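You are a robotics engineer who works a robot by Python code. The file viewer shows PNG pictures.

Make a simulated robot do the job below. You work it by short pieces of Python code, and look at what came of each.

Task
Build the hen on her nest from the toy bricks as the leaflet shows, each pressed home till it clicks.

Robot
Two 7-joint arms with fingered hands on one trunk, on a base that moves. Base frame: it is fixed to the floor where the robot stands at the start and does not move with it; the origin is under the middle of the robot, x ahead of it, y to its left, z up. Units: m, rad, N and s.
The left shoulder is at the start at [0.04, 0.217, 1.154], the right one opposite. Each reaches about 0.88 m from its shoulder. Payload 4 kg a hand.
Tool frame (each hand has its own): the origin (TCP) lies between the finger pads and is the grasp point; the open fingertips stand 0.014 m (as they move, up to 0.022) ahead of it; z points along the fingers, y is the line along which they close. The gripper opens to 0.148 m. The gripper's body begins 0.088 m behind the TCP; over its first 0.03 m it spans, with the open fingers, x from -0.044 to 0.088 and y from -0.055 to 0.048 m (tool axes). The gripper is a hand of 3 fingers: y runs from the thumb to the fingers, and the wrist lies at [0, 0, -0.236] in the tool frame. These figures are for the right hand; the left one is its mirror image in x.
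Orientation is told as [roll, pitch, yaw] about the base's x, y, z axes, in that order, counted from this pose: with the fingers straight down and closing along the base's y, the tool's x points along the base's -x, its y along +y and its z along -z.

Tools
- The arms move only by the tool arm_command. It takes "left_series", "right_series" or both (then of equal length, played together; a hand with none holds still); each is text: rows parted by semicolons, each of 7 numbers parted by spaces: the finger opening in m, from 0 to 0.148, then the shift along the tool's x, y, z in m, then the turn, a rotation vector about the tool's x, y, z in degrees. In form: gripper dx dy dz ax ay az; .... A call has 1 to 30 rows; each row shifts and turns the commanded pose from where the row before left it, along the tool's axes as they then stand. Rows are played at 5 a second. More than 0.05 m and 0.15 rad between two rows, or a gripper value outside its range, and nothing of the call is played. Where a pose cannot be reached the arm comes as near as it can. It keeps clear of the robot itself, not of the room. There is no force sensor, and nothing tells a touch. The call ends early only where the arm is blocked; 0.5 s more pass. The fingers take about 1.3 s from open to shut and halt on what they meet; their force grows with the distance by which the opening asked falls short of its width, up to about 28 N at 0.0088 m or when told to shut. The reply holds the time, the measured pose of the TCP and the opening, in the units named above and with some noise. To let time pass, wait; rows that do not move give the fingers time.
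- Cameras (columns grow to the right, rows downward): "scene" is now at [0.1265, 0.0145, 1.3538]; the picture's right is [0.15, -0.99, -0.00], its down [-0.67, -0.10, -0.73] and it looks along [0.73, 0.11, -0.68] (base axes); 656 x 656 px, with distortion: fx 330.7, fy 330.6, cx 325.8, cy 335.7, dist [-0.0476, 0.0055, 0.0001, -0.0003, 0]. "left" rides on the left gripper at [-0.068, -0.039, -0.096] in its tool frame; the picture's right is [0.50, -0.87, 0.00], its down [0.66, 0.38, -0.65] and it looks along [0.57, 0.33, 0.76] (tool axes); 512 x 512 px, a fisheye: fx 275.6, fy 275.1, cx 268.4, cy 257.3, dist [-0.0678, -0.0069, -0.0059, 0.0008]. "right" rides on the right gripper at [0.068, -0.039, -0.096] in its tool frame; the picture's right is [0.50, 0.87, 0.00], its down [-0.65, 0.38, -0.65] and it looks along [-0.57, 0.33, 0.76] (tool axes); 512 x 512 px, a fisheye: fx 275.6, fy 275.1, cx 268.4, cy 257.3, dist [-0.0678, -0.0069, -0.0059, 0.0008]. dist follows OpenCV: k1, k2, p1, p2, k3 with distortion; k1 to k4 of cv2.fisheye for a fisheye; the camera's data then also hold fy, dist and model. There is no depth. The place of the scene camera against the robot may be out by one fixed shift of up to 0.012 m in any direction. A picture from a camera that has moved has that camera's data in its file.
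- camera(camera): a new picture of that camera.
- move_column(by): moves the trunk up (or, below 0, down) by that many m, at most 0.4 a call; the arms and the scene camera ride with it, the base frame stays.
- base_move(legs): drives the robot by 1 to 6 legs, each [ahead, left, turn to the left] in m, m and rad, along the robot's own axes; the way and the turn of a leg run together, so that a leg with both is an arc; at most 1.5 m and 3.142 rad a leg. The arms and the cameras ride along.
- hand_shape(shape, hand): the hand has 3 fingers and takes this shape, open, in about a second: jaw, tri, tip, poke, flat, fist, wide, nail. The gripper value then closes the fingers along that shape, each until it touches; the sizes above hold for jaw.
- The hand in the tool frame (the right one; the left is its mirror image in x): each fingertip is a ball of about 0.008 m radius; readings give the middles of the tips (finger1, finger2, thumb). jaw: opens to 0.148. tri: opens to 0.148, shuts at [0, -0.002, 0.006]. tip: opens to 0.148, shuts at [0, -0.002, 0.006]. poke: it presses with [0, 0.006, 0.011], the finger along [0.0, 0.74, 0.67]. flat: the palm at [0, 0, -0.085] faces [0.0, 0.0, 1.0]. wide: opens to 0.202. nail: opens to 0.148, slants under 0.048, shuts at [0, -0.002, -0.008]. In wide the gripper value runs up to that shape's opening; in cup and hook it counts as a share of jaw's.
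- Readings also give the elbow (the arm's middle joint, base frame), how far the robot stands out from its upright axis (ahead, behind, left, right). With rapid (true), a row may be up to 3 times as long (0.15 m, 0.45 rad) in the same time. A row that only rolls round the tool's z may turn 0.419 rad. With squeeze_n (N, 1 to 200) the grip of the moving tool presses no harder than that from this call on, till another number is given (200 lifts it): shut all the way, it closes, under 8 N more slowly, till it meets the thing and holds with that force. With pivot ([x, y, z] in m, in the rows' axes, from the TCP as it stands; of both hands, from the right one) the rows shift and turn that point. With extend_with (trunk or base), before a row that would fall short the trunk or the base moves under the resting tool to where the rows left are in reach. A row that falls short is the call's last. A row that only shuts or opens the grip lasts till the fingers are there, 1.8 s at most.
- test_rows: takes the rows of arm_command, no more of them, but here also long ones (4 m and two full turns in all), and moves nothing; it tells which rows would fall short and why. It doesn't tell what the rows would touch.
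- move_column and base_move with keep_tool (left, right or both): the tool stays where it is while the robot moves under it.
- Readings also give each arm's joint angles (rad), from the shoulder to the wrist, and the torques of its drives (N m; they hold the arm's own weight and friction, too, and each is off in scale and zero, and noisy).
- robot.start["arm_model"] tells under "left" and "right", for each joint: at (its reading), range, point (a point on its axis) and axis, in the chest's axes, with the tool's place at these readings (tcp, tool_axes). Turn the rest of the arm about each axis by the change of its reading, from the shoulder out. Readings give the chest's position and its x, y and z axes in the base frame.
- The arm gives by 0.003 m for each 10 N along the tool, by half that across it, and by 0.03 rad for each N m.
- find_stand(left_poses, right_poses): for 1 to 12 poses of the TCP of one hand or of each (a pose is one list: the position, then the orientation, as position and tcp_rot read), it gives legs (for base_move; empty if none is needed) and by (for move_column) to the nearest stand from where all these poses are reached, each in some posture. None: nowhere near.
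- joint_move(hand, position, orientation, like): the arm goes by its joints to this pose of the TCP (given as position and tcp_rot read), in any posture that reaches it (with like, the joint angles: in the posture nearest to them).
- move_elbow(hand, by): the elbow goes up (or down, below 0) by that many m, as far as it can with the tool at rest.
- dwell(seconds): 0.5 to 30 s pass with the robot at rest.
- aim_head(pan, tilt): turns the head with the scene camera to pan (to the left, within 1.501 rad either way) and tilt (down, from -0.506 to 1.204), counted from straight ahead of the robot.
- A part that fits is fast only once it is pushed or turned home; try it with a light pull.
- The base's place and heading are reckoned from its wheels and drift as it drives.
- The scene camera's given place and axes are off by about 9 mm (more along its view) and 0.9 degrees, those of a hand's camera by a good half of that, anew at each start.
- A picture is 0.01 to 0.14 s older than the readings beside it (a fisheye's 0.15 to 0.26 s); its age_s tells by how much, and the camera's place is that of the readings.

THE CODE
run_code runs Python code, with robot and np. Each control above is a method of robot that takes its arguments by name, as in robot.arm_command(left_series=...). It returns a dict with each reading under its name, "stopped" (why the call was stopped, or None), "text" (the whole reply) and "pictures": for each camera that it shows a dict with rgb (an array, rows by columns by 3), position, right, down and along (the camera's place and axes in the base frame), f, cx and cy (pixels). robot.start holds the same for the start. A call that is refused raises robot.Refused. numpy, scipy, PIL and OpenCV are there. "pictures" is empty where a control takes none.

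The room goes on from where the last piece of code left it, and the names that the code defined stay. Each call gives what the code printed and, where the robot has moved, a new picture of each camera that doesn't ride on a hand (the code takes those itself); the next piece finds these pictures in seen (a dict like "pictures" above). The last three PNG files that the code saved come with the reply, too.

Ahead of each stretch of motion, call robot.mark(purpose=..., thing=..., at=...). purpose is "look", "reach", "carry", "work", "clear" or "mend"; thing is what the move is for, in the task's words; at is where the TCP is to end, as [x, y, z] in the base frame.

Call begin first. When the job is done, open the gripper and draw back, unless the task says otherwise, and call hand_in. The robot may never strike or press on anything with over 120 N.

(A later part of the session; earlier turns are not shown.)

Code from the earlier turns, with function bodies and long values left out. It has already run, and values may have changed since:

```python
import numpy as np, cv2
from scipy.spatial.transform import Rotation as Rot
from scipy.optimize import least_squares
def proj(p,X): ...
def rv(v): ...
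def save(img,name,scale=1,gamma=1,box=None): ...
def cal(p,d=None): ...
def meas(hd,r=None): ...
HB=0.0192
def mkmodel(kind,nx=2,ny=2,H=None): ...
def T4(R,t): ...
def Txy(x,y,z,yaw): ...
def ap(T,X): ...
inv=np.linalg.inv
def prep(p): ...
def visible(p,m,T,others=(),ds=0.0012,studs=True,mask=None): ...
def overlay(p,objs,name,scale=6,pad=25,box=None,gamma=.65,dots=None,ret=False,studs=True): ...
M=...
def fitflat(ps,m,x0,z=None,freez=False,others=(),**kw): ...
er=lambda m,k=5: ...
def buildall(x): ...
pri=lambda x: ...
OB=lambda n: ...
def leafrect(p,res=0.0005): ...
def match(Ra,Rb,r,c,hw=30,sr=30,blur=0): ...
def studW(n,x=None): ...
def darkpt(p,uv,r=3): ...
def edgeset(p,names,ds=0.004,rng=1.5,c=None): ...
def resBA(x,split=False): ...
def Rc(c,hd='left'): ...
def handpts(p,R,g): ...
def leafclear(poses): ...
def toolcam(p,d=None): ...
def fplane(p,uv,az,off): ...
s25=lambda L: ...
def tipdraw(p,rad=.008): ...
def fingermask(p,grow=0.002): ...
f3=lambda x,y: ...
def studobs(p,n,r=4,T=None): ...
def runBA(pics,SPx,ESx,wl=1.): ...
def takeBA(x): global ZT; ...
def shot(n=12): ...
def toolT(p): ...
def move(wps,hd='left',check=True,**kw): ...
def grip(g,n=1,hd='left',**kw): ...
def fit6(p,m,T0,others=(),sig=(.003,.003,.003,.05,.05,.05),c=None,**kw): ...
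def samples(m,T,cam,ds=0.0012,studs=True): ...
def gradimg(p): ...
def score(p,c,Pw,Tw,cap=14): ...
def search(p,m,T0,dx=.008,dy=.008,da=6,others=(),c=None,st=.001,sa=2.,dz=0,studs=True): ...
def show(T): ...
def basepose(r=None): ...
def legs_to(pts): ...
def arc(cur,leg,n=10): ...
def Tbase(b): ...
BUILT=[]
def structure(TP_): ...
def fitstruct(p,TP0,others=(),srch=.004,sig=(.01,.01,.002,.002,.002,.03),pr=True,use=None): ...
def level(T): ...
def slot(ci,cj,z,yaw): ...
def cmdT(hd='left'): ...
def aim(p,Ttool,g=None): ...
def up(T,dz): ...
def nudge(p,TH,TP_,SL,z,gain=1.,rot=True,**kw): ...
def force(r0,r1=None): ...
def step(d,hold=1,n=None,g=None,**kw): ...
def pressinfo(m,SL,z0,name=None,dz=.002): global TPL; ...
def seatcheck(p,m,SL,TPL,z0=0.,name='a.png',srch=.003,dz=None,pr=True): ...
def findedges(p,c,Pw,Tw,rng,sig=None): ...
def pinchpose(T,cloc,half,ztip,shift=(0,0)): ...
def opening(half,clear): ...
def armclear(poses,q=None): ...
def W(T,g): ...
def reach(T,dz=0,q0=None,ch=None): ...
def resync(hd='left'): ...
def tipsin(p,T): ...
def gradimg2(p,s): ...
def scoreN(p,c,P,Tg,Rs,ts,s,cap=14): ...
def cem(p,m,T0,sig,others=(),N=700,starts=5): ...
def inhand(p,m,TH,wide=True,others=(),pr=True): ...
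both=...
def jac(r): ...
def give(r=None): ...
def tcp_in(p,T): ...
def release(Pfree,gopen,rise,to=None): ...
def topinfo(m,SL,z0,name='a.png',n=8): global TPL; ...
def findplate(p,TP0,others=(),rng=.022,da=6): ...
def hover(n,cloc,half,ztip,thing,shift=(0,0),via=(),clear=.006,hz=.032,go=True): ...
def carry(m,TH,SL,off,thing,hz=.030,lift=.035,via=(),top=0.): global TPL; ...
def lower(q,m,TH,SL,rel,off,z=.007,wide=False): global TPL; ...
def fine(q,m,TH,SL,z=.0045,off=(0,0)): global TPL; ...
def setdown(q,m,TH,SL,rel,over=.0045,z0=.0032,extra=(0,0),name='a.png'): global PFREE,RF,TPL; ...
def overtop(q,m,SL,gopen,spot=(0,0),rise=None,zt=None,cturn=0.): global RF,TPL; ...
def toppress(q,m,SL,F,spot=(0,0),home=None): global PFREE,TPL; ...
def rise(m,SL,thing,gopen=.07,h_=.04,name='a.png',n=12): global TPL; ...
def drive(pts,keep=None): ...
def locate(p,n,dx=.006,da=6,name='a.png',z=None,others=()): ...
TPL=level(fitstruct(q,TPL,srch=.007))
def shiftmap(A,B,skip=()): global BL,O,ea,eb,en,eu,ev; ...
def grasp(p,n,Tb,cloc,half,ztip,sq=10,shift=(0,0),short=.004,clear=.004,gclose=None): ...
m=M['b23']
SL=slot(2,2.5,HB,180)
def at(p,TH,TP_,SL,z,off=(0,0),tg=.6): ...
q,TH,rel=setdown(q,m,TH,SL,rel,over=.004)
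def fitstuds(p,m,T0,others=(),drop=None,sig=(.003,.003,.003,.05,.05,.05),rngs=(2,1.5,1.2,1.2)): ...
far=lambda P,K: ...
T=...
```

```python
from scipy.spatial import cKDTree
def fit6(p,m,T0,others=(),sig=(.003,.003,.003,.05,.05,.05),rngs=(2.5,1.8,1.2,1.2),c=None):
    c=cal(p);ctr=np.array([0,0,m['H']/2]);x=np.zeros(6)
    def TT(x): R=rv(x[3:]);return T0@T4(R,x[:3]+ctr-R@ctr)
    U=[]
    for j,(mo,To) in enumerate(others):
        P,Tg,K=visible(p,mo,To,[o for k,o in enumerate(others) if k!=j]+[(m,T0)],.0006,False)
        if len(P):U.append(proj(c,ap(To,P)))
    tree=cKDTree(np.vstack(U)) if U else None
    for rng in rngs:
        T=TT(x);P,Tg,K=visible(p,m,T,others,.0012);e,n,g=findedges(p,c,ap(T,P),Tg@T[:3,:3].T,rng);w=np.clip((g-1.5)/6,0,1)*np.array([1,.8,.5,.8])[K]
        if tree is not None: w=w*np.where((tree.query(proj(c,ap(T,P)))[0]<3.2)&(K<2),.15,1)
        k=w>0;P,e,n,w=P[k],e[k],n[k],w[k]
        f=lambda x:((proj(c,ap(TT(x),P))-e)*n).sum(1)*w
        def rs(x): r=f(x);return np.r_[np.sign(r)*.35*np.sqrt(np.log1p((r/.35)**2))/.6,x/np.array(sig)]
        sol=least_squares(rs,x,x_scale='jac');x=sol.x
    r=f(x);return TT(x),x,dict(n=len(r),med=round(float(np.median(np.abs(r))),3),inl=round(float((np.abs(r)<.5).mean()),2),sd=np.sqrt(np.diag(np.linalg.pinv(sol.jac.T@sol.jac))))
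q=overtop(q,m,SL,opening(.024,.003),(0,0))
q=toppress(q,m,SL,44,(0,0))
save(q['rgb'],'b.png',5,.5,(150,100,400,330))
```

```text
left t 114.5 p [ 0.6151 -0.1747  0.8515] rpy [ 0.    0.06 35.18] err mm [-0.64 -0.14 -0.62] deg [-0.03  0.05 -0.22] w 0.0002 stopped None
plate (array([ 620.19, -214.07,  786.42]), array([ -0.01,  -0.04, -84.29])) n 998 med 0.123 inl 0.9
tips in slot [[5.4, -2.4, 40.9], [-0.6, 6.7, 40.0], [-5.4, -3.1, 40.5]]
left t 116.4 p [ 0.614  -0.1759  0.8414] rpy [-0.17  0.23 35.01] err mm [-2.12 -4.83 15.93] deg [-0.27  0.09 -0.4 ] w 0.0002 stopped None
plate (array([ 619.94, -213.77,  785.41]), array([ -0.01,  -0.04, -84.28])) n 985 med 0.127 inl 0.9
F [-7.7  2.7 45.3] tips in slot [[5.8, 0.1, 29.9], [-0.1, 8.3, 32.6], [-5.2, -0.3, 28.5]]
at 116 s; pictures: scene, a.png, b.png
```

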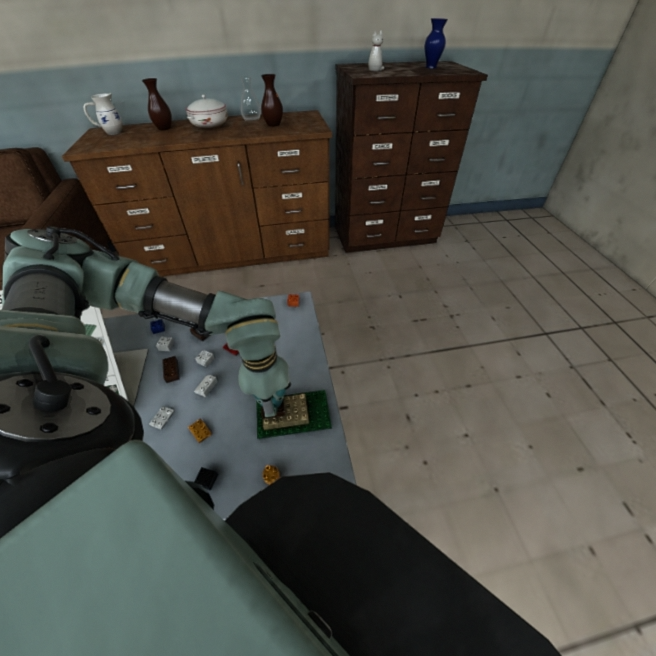

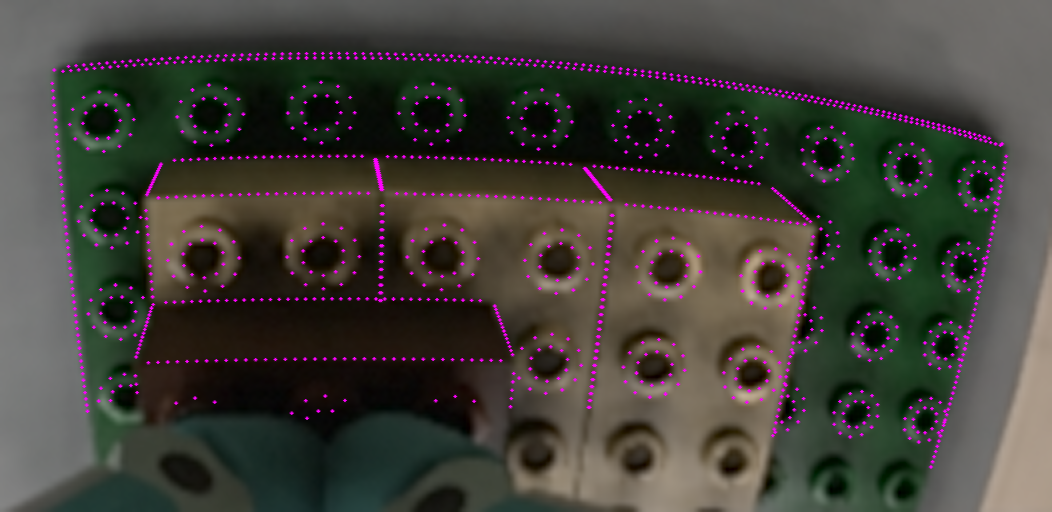

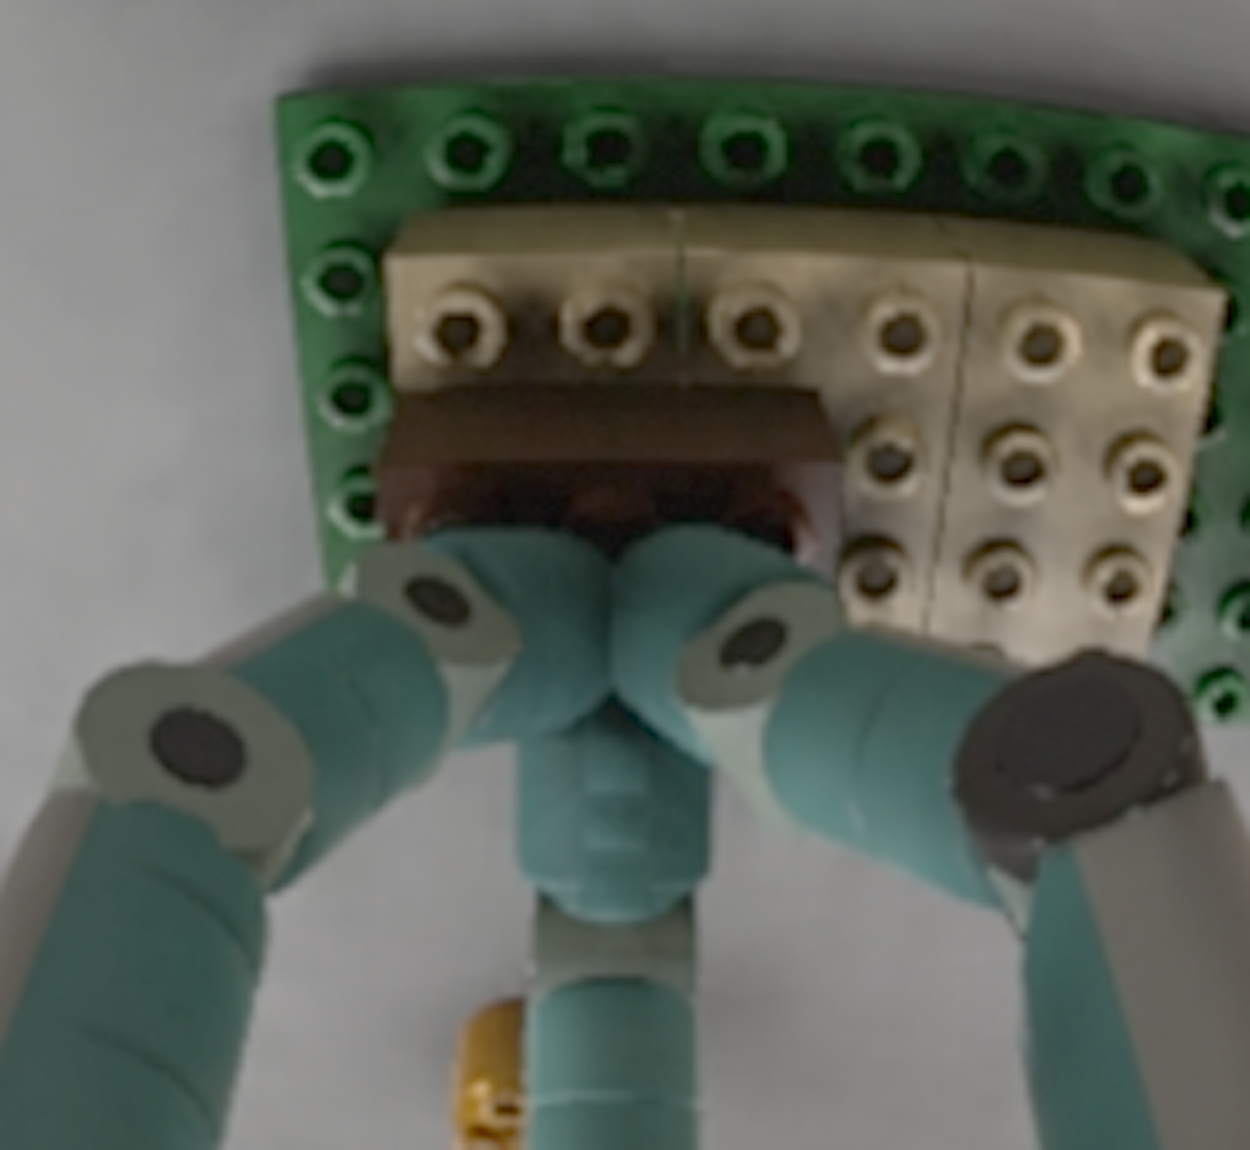

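```python
q,rel=rise(m,SL,'brown 2x3 brick',opening(.016,.006),name='b.png')
if abs(rel[2,3])<.0012:
    BUILT.append(('brA',m,SL))
    p=hover('br23a',180,.016,.0175,'brown 2x3 brick')
    if p is not None: LH1=p;Tb=locate(p,'br23a',.008)
```

```text
left t 118.5 p [ 0.6143 -0.1761  0.8862] rpy [ 0.06 -0.06 35.24] err mm [-1.82 -1.78 -0.95] deg [ 0.08 -0.01 -0.17] w 0.0523 stopped None
plate (array([ 622.05, -214.52,  784.71]), array([  0.03,  -0.04, -84.88])) n 1152 med 0.115 inl 0.91
score 6.5 n 293 inl 0.94 in slot: mm, deg (array([ 0.22,  0.09, -0.14]), array([-0.38,  0.04,  0.09])) bottom z -0.3..-0.0
12 every row is in reach leaflet 0.092 (np.float64(0.069), array([ 0.88,  1.39, -1.38,  1.08, -1.79,  1.28, -0.09]), np.float64(0.0001))
left t 121.8 p [0.8663 0.0272 0.8339] rpy [-0.11 -0.11 81.36] err mm [-0.5   0.17 -1.6 ] deg [ 0.1  -0.13 -0.09] w 0.0524 stopped None
[0.927, 1.417, -1.457, 1.121, -1.761, 1.237, -0.061]
br23a score 8.5 moved [-0.5 -0.7] (array([874.95,  37.15, 778.26]), array([ 0.  ,  0.  , 50.54])) 299 0.93
at 122 s; pictures: scene, b.png, a.png
```

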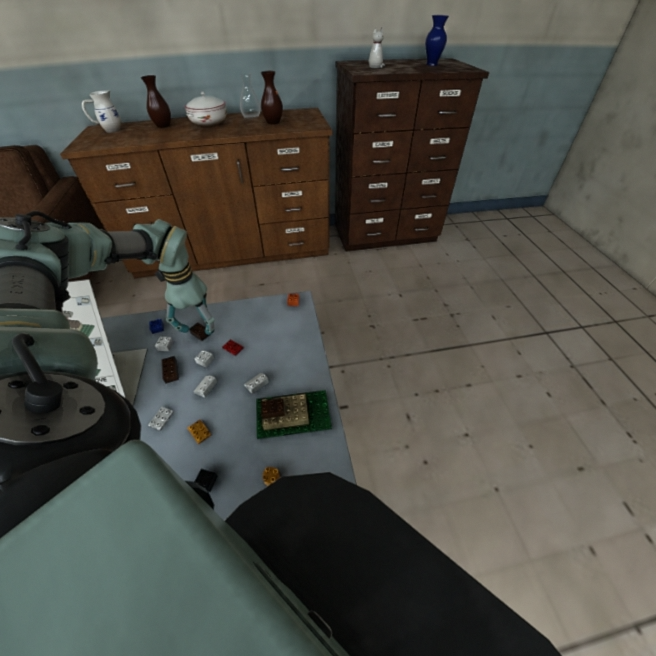

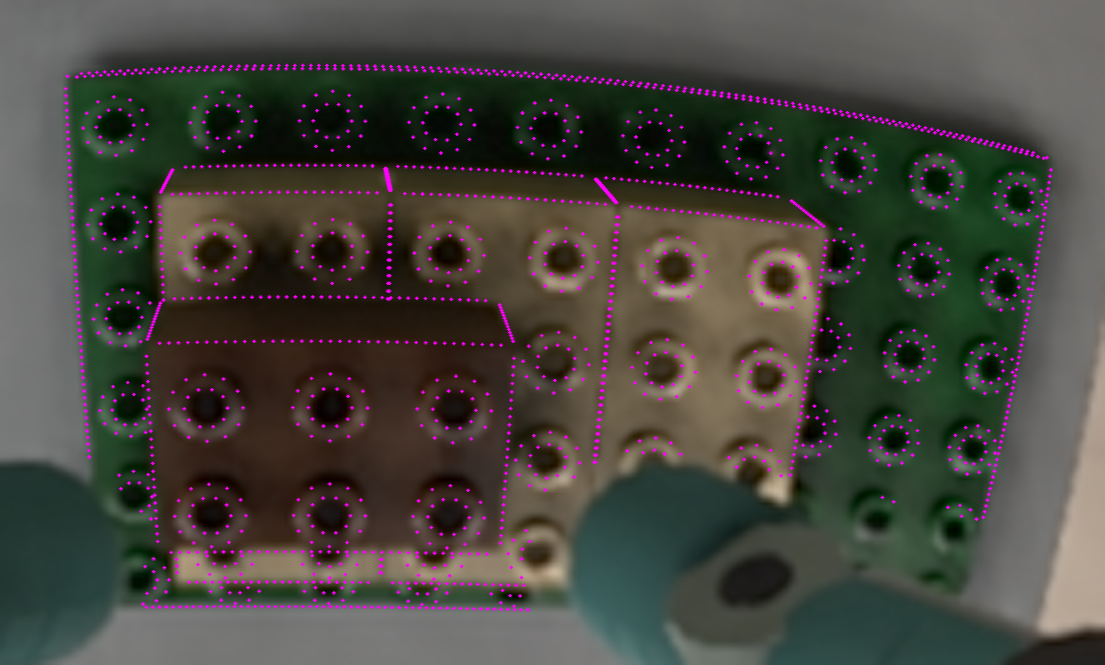

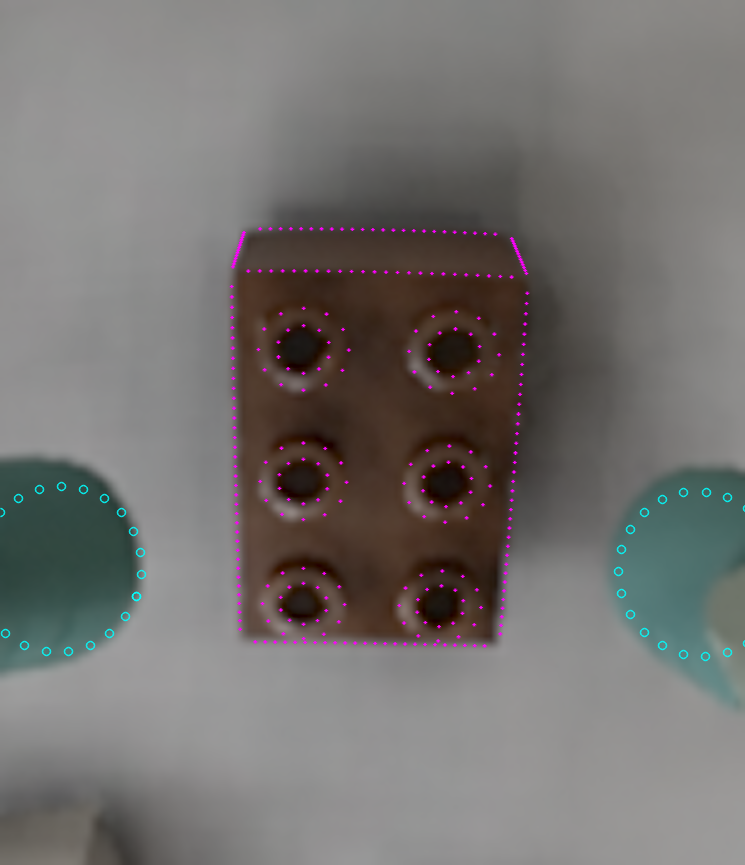

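```python
TH=grasp(LH1,'br23a',Tb,180,.016,.017,sq=7,gclose=.026)
```

```text
br23a score 7.7 moved [1.3 0.6] (array([876.2 ,  37.74, 777.08]), array([ 0.  ,  0.  , 50.33])) 273 0.92
 tips before closing [[1.2, 27.5, 19.8], [-46.8, -1.8, 20.0], [1.9, -28.1, 19.9]]
 rest mm [-0.3  1.1 -3.2]
left t 125.0 p [0.866  0.0269 0.7985] rpy [ 0.34 -0.06 80.96] err mm [-0.49 -1.29 -1.16] deg [0.2  0.18 0.36] w 0.0324 stopped None
[[-0.0208, 0.0138, 0.005], [0.016, 0.0092, 0.0033], [-0.0002, -0.0239, 0.0057]]
score 8.9 n 201 med 0.172 inl 0.9 sd deg [0.4  0.28 0.16] 
 tips in piece [[0.9, 21.3, 15.3], [-29.7, 0.2, 16.6], [-0.1, -21.7, 14.2]] world (array([873.27,  36.93, 779.94]), array([-0.29,  0.38, 53.39]))
at 125 s; pictures: scene, b.png
```

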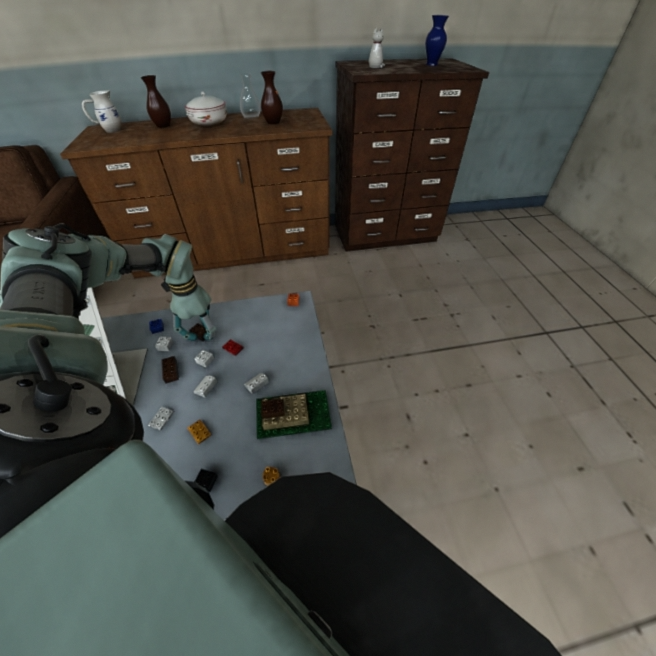

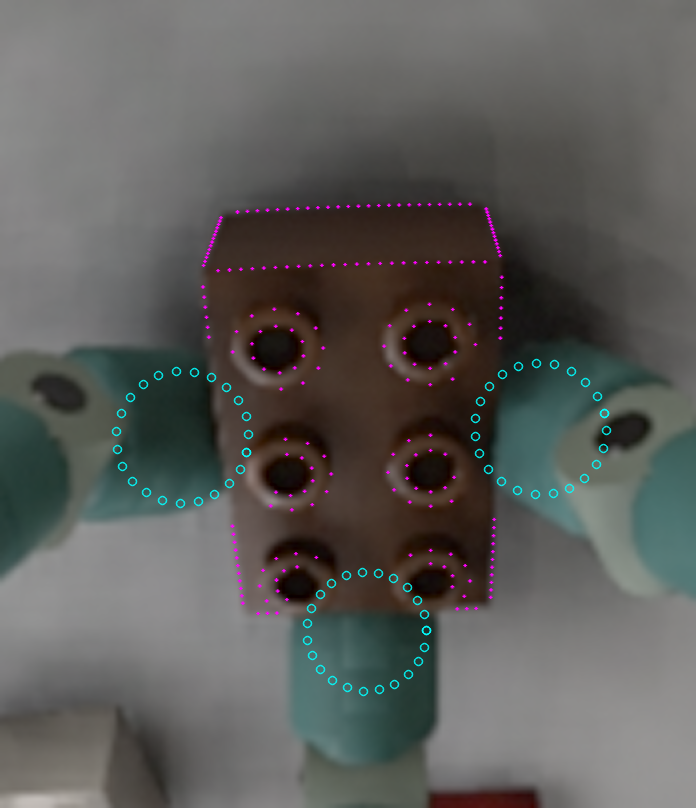

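```python
m=M['b23'];SL=slot(5,2.5,HB,180)
q,TH,rel=carry(m,TH,SL,(-.004,0),'brown 2x3 brick',hz=.029,lift=.045)
```

```text
14 every row is in reach leaflet 0.088 (np.float64(0.063), array([ 0.98,  1.17, -1.44,  2.16, -2.48,  1.63,  1.92]), np.float64(0.0002))
left t 128.1 p [ 0.6233 -0.2408  0.856 ] rpy [  0.29  -0.11 125.19] err mm [-0.87 -2.51  1.09] deg [-0.07  0.3   0.07] w 0.0318 stopped None
[0.948, 1.168, -1.4, 2.175, -2.494, 1.648, 1.92] [[-0.022, 0.0109, 0.0063], [0.0145, 0.009, 0.0042], [-0.0002, -0.0239, 0.0057]]
score 8.9 n 192 med 0.224 inl 0.88 sd deg [0.41 0.28 0.17] 
 tips in piece [[1.2, 20.0, 14.9], [-29.2, -0.4, 16.5], [0.4, -21.1, 14.8]] world (array([ 622.11, -230.6 ,  835.23]), array([-0.57,  0.3 , 94.36]))
plate (array([ 622.68, -216.19,  786.28]), array([  0.  ,   0.02, -84.88])) n 1129 med 0.15 inl 0.88
piece in its slot: mm, deg (array([-6.28,  1.85, 29.76]), array([-0.56,  0.32, -0.76]))
at 128 s; pictures: scene, a.png
```

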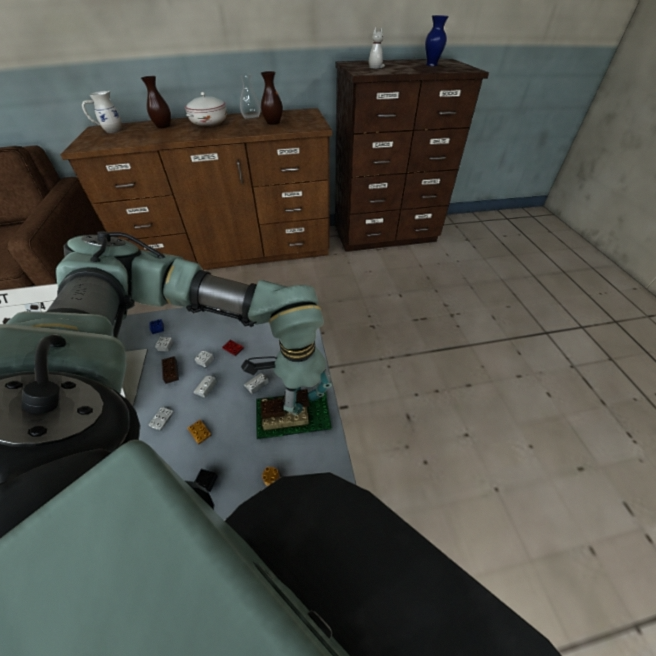

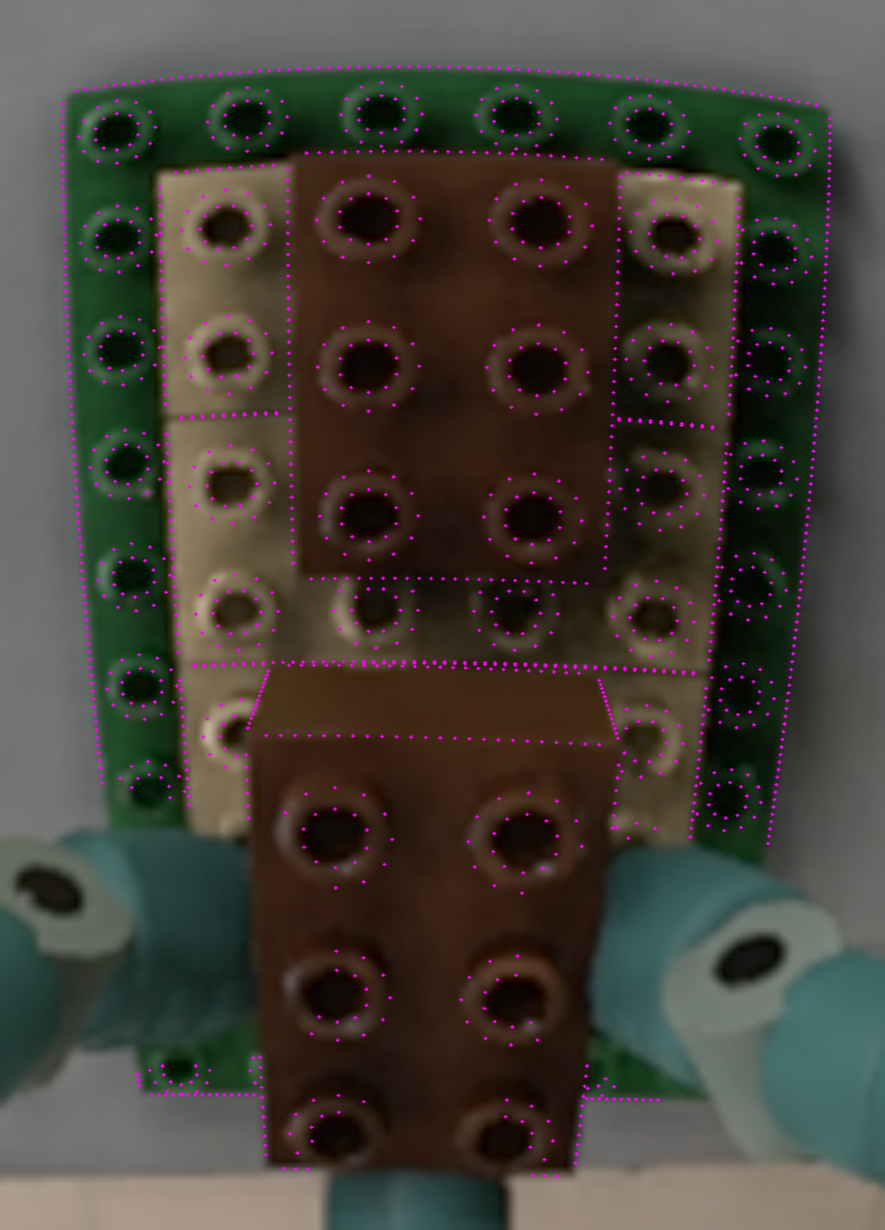

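```python
q,TH,rel=lower(q,m,TH,SL,rel,(-.002,0))
print(rel)
```

```text
left t 129.5 p [ 0.6246 -0.2365  0.8324] rpy [  0.4   -0.29 125.65] err mm [-1.32 -2.62  0.29] deg [-0.15  0.14 -0.23] w 0.0321 stopped None
score 7.8 n 173 med 0.238 inl 0.9 sd deg [0.6  0.48 0.18] 
 tips in piece [[-0.8, 21.4, 14.4], [-30.5, -0.7, 14.7], [-0.6, -21.2, 13.6]] world (array([ 624.37, -223.54,  813.03]), array([-0.62,  1.  , 95.07]))
plate (array([ 623.15, -215.15,  786.02]), array([  0.01,   0.06, -84.83])) n 1066 med 0.139 inl 0.9
piece in its slot: mm, deg (array([-0.43, -0.47,  7.82]), array([-0.61,  1.06, -0.1 ]))
[[ 0.9998  0.0015  0.0186 -0.0004]
 [-0.0017  0.9999  0.0106 -0.0005]
 [-0.0186 -0.0107  0.9998  0.0078]
 [ 0.      0.      0.      1.    ]]
at 129 s; pictures: scene, a.png
```

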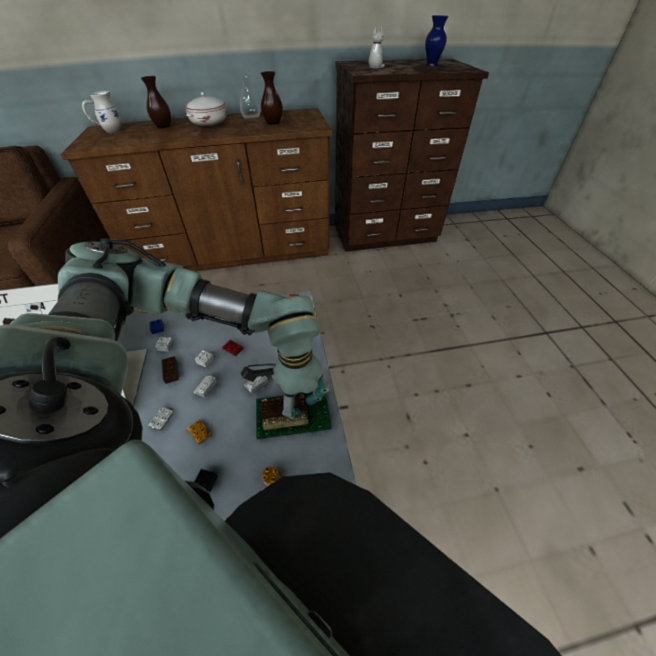

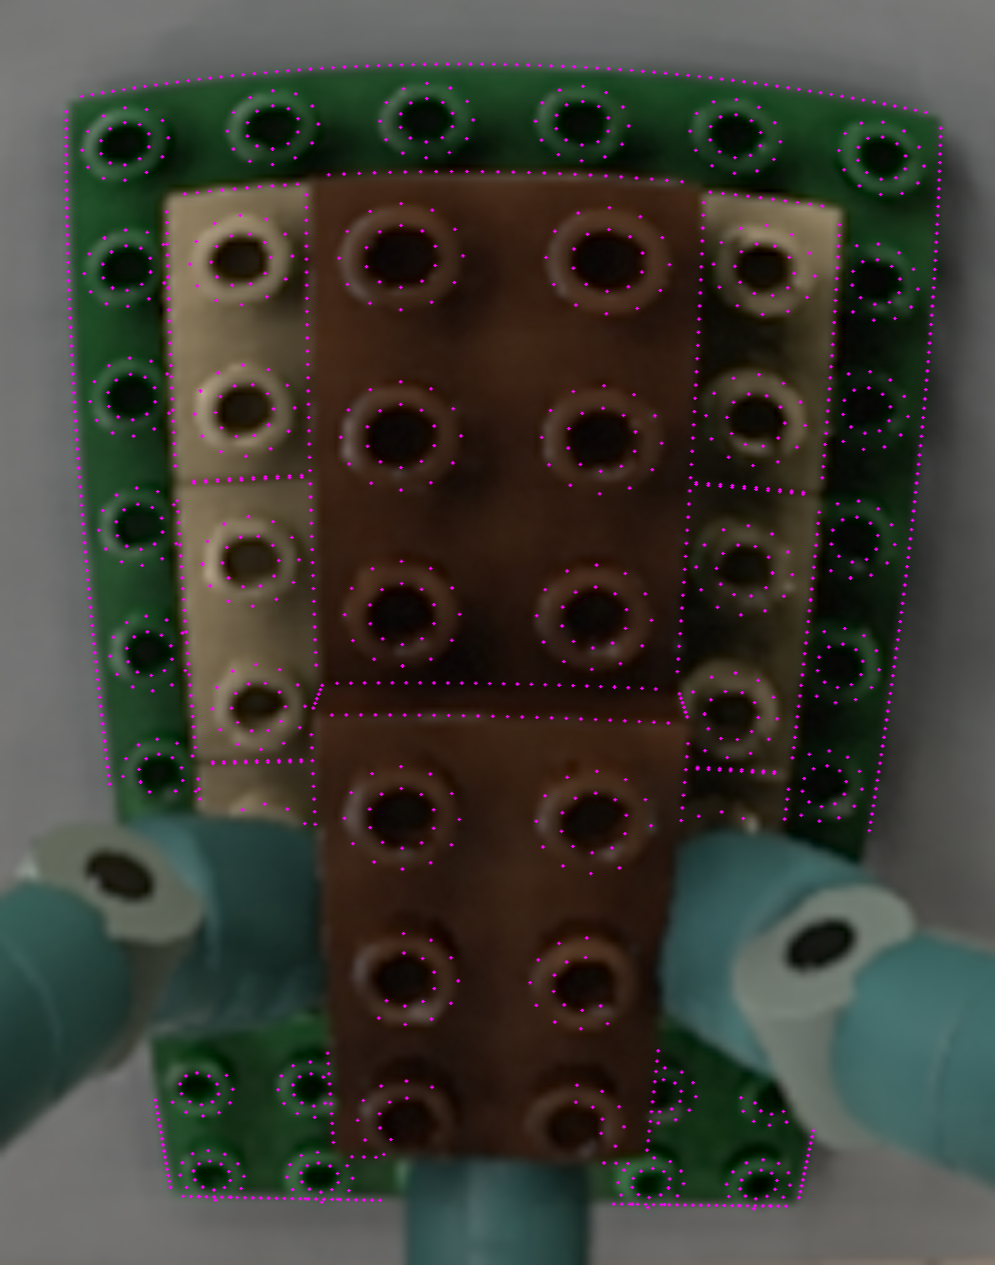

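```python
q,TH,rel=fine(q,m,TH,SL,off=(-.0002,0))
import inspect
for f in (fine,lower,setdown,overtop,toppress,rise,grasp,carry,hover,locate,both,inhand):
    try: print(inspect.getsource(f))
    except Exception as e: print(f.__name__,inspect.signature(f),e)
```

```text
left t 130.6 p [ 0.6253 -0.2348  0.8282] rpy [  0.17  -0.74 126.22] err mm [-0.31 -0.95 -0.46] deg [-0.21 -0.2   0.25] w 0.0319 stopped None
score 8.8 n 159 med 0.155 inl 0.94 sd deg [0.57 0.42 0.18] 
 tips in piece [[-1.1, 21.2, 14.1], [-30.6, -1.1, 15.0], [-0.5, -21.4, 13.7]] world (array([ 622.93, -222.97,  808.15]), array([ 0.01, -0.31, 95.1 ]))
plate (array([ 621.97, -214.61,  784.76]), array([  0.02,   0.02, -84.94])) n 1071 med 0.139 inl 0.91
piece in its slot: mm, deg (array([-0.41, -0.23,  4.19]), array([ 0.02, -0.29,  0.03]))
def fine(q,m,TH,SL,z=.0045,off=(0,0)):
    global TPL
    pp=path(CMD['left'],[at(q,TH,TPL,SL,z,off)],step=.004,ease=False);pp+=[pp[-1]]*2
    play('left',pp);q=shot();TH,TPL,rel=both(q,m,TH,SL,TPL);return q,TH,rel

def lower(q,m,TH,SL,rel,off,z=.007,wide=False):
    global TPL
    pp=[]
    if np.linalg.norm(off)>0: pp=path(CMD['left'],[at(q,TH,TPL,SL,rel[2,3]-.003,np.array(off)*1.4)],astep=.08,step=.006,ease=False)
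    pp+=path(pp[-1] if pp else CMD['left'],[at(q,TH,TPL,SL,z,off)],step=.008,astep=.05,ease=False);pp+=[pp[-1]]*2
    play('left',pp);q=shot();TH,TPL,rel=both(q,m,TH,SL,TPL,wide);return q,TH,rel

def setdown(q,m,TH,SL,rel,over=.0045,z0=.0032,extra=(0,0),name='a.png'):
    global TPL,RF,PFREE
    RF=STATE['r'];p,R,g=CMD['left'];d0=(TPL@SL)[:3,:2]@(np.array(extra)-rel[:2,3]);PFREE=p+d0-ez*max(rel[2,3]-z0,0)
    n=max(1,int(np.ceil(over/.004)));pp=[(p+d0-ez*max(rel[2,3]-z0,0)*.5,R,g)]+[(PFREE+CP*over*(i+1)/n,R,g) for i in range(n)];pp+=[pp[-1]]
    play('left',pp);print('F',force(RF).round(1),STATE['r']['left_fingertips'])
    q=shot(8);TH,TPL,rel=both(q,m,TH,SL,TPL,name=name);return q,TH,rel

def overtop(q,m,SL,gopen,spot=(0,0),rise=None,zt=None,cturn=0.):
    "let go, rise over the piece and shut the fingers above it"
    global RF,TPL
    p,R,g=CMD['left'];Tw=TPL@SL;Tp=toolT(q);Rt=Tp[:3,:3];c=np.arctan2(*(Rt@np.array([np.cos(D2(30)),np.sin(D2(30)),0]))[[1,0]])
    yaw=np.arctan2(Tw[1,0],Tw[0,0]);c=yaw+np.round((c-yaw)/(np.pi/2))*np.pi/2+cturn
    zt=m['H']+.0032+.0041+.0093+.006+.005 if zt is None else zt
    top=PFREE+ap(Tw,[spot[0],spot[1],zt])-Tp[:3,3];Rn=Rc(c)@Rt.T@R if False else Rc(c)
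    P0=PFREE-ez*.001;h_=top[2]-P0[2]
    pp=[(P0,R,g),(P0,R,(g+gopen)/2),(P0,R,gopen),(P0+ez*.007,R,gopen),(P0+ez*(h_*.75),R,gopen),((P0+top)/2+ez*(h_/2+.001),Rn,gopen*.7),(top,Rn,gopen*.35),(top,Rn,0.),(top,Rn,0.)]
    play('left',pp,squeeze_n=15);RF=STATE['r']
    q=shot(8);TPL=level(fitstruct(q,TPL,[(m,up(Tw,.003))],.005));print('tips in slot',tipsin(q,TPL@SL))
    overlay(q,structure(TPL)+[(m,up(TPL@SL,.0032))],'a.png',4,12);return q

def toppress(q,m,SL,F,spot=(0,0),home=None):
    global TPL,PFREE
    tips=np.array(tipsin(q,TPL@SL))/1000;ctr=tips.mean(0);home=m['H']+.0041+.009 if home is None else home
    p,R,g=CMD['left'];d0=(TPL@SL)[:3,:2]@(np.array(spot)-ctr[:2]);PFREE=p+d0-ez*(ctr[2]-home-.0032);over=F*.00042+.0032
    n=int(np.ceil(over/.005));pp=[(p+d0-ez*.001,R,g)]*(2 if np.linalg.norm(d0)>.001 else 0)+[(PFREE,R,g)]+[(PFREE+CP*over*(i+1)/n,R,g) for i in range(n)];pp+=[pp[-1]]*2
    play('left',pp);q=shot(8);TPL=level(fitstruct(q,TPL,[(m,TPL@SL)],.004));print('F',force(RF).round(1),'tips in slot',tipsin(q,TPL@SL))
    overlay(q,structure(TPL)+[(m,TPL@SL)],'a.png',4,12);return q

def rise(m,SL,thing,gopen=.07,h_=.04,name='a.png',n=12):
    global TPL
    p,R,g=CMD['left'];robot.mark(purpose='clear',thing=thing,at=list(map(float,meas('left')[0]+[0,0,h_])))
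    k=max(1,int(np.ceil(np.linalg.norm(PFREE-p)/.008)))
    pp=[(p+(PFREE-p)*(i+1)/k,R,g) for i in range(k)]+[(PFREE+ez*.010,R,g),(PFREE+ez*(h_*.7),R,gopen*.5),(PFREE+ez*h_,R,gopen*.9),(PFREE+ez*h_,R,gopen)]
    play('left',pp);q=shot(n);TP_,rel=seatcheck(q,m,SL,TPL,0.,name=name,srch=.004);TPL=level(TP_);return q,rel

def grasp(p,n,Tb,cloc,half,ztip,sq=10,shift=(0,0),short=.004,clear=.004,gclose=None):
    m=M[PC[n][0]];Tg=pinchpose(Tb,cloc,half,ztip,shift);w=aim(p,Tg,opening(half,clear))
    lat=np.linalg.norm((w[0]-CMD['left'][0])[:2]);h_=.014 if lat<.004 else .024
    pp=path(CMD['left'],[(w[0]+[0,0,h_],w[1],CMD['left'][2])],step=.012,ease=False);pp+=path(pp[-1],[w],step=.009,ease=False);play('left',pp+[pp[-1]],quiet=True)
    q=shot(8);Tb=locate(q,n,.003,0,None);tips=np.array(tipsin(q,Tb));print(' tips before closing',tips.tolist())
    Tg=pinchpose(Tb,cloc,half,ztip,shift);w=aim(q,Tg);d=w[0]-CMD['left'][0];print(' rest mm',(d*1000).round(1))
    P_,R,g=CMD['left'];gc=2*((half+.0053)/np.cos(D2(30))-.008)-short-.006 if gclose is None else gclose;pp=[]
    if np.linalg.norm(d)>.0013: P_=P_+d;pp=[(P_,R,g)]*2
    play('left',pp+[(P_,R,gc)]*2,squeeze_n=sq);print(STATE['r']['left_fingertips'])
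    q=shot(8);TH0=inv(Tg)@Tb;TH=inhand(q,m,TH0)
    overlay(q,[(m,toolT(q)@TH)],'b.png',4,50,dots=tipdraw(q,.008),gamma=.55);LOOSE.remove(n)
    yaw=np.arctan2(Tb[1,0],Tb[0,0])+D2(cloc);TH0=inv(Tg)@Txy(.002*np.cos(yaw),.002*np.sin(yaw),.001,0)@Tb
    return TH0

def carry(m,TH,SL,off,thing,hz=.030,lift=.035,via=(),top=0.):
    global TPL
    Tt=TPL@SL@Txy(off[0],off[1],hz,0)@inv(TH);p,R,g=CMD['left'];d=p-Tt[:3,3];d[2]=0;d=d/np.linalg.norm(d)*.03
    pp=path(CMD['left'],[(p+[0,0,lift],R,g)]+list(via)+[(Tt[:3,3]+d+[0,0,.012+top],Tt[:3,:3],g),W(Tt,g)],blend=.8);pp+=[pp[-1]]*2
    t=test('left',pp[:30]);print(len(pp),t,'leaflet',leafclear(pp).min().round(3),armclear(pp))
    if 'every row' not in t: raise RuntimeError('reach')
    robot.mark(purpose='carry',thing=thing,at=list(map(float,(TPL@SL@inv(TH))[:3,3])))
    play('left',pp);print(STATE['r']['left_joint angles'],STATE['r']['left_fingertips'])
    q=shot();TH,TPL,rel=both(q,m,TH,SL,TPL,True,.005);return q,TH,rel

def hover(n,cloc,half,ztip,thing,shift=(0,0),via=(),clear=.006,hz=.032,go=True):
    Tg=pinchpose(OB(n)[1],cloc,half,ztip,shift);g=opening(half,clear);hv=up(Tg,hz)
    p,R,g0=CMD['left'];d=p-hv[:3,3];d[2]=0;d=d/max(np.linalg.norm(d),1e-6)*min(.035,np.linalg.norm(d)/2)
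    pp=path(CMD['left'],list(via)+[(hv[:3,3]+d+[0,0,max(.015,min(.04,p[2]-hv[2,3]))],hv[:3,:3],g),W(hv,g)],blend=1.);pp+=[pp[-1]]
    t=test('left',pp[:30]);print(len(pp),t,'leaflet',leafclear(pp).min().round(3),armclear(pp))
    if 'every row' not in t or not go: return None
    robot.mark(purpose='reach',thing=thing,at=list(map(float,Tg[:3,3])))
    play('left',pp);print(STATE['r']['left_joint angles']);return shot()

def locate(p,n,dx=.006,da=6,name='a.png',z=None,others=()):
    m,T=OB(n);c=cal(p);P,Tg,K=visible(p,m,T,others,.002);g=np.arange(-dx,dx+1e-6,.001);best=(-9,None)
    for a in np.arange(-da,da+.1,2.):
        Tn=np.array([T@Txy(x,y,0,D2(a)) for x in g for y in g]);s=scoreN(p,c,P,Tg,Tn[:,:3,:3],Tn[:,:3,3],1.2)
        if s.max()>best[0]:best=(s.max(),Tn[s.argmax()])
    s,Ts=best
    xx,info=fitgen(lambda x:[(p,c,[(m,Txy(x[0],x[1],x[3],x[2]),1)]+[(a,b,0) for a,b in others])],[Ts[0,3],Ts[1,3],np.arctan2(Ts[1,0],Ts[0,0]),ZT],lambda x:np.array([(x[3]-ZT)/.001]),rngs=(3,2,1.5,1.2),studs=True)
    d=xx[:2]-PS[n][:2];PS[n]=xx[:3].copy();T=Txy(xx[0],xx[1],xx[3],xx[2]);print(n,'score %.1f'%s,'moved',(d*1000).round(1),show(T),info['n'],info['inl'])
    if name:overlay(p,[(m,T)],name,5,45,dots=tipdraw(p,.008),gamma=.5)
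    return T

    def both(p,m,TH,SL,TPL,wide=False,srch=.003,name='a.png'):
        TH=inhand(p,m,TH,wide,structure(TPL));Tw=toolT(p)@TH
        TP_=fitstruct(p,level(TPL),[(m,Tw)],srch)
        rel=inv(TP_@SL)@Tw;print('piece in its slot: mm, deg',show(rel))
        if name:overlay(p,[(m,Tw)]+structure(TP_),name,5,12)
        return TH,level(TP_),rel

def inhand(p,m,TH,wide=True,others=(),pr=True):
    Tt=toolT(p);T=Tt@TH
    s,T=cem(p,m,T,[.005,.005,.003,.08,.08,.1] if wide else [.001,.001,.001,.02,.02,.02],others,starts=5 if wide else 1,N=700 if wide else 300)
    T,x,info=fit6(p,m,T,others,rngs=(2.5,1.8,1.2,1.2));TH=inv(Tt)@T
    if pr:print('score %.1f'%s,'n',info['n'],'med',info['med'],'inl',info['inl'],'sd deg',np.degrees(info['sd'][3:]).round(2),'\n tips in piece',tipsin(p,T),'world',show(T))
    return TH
at 131 s; pictures: scene, a.png
```

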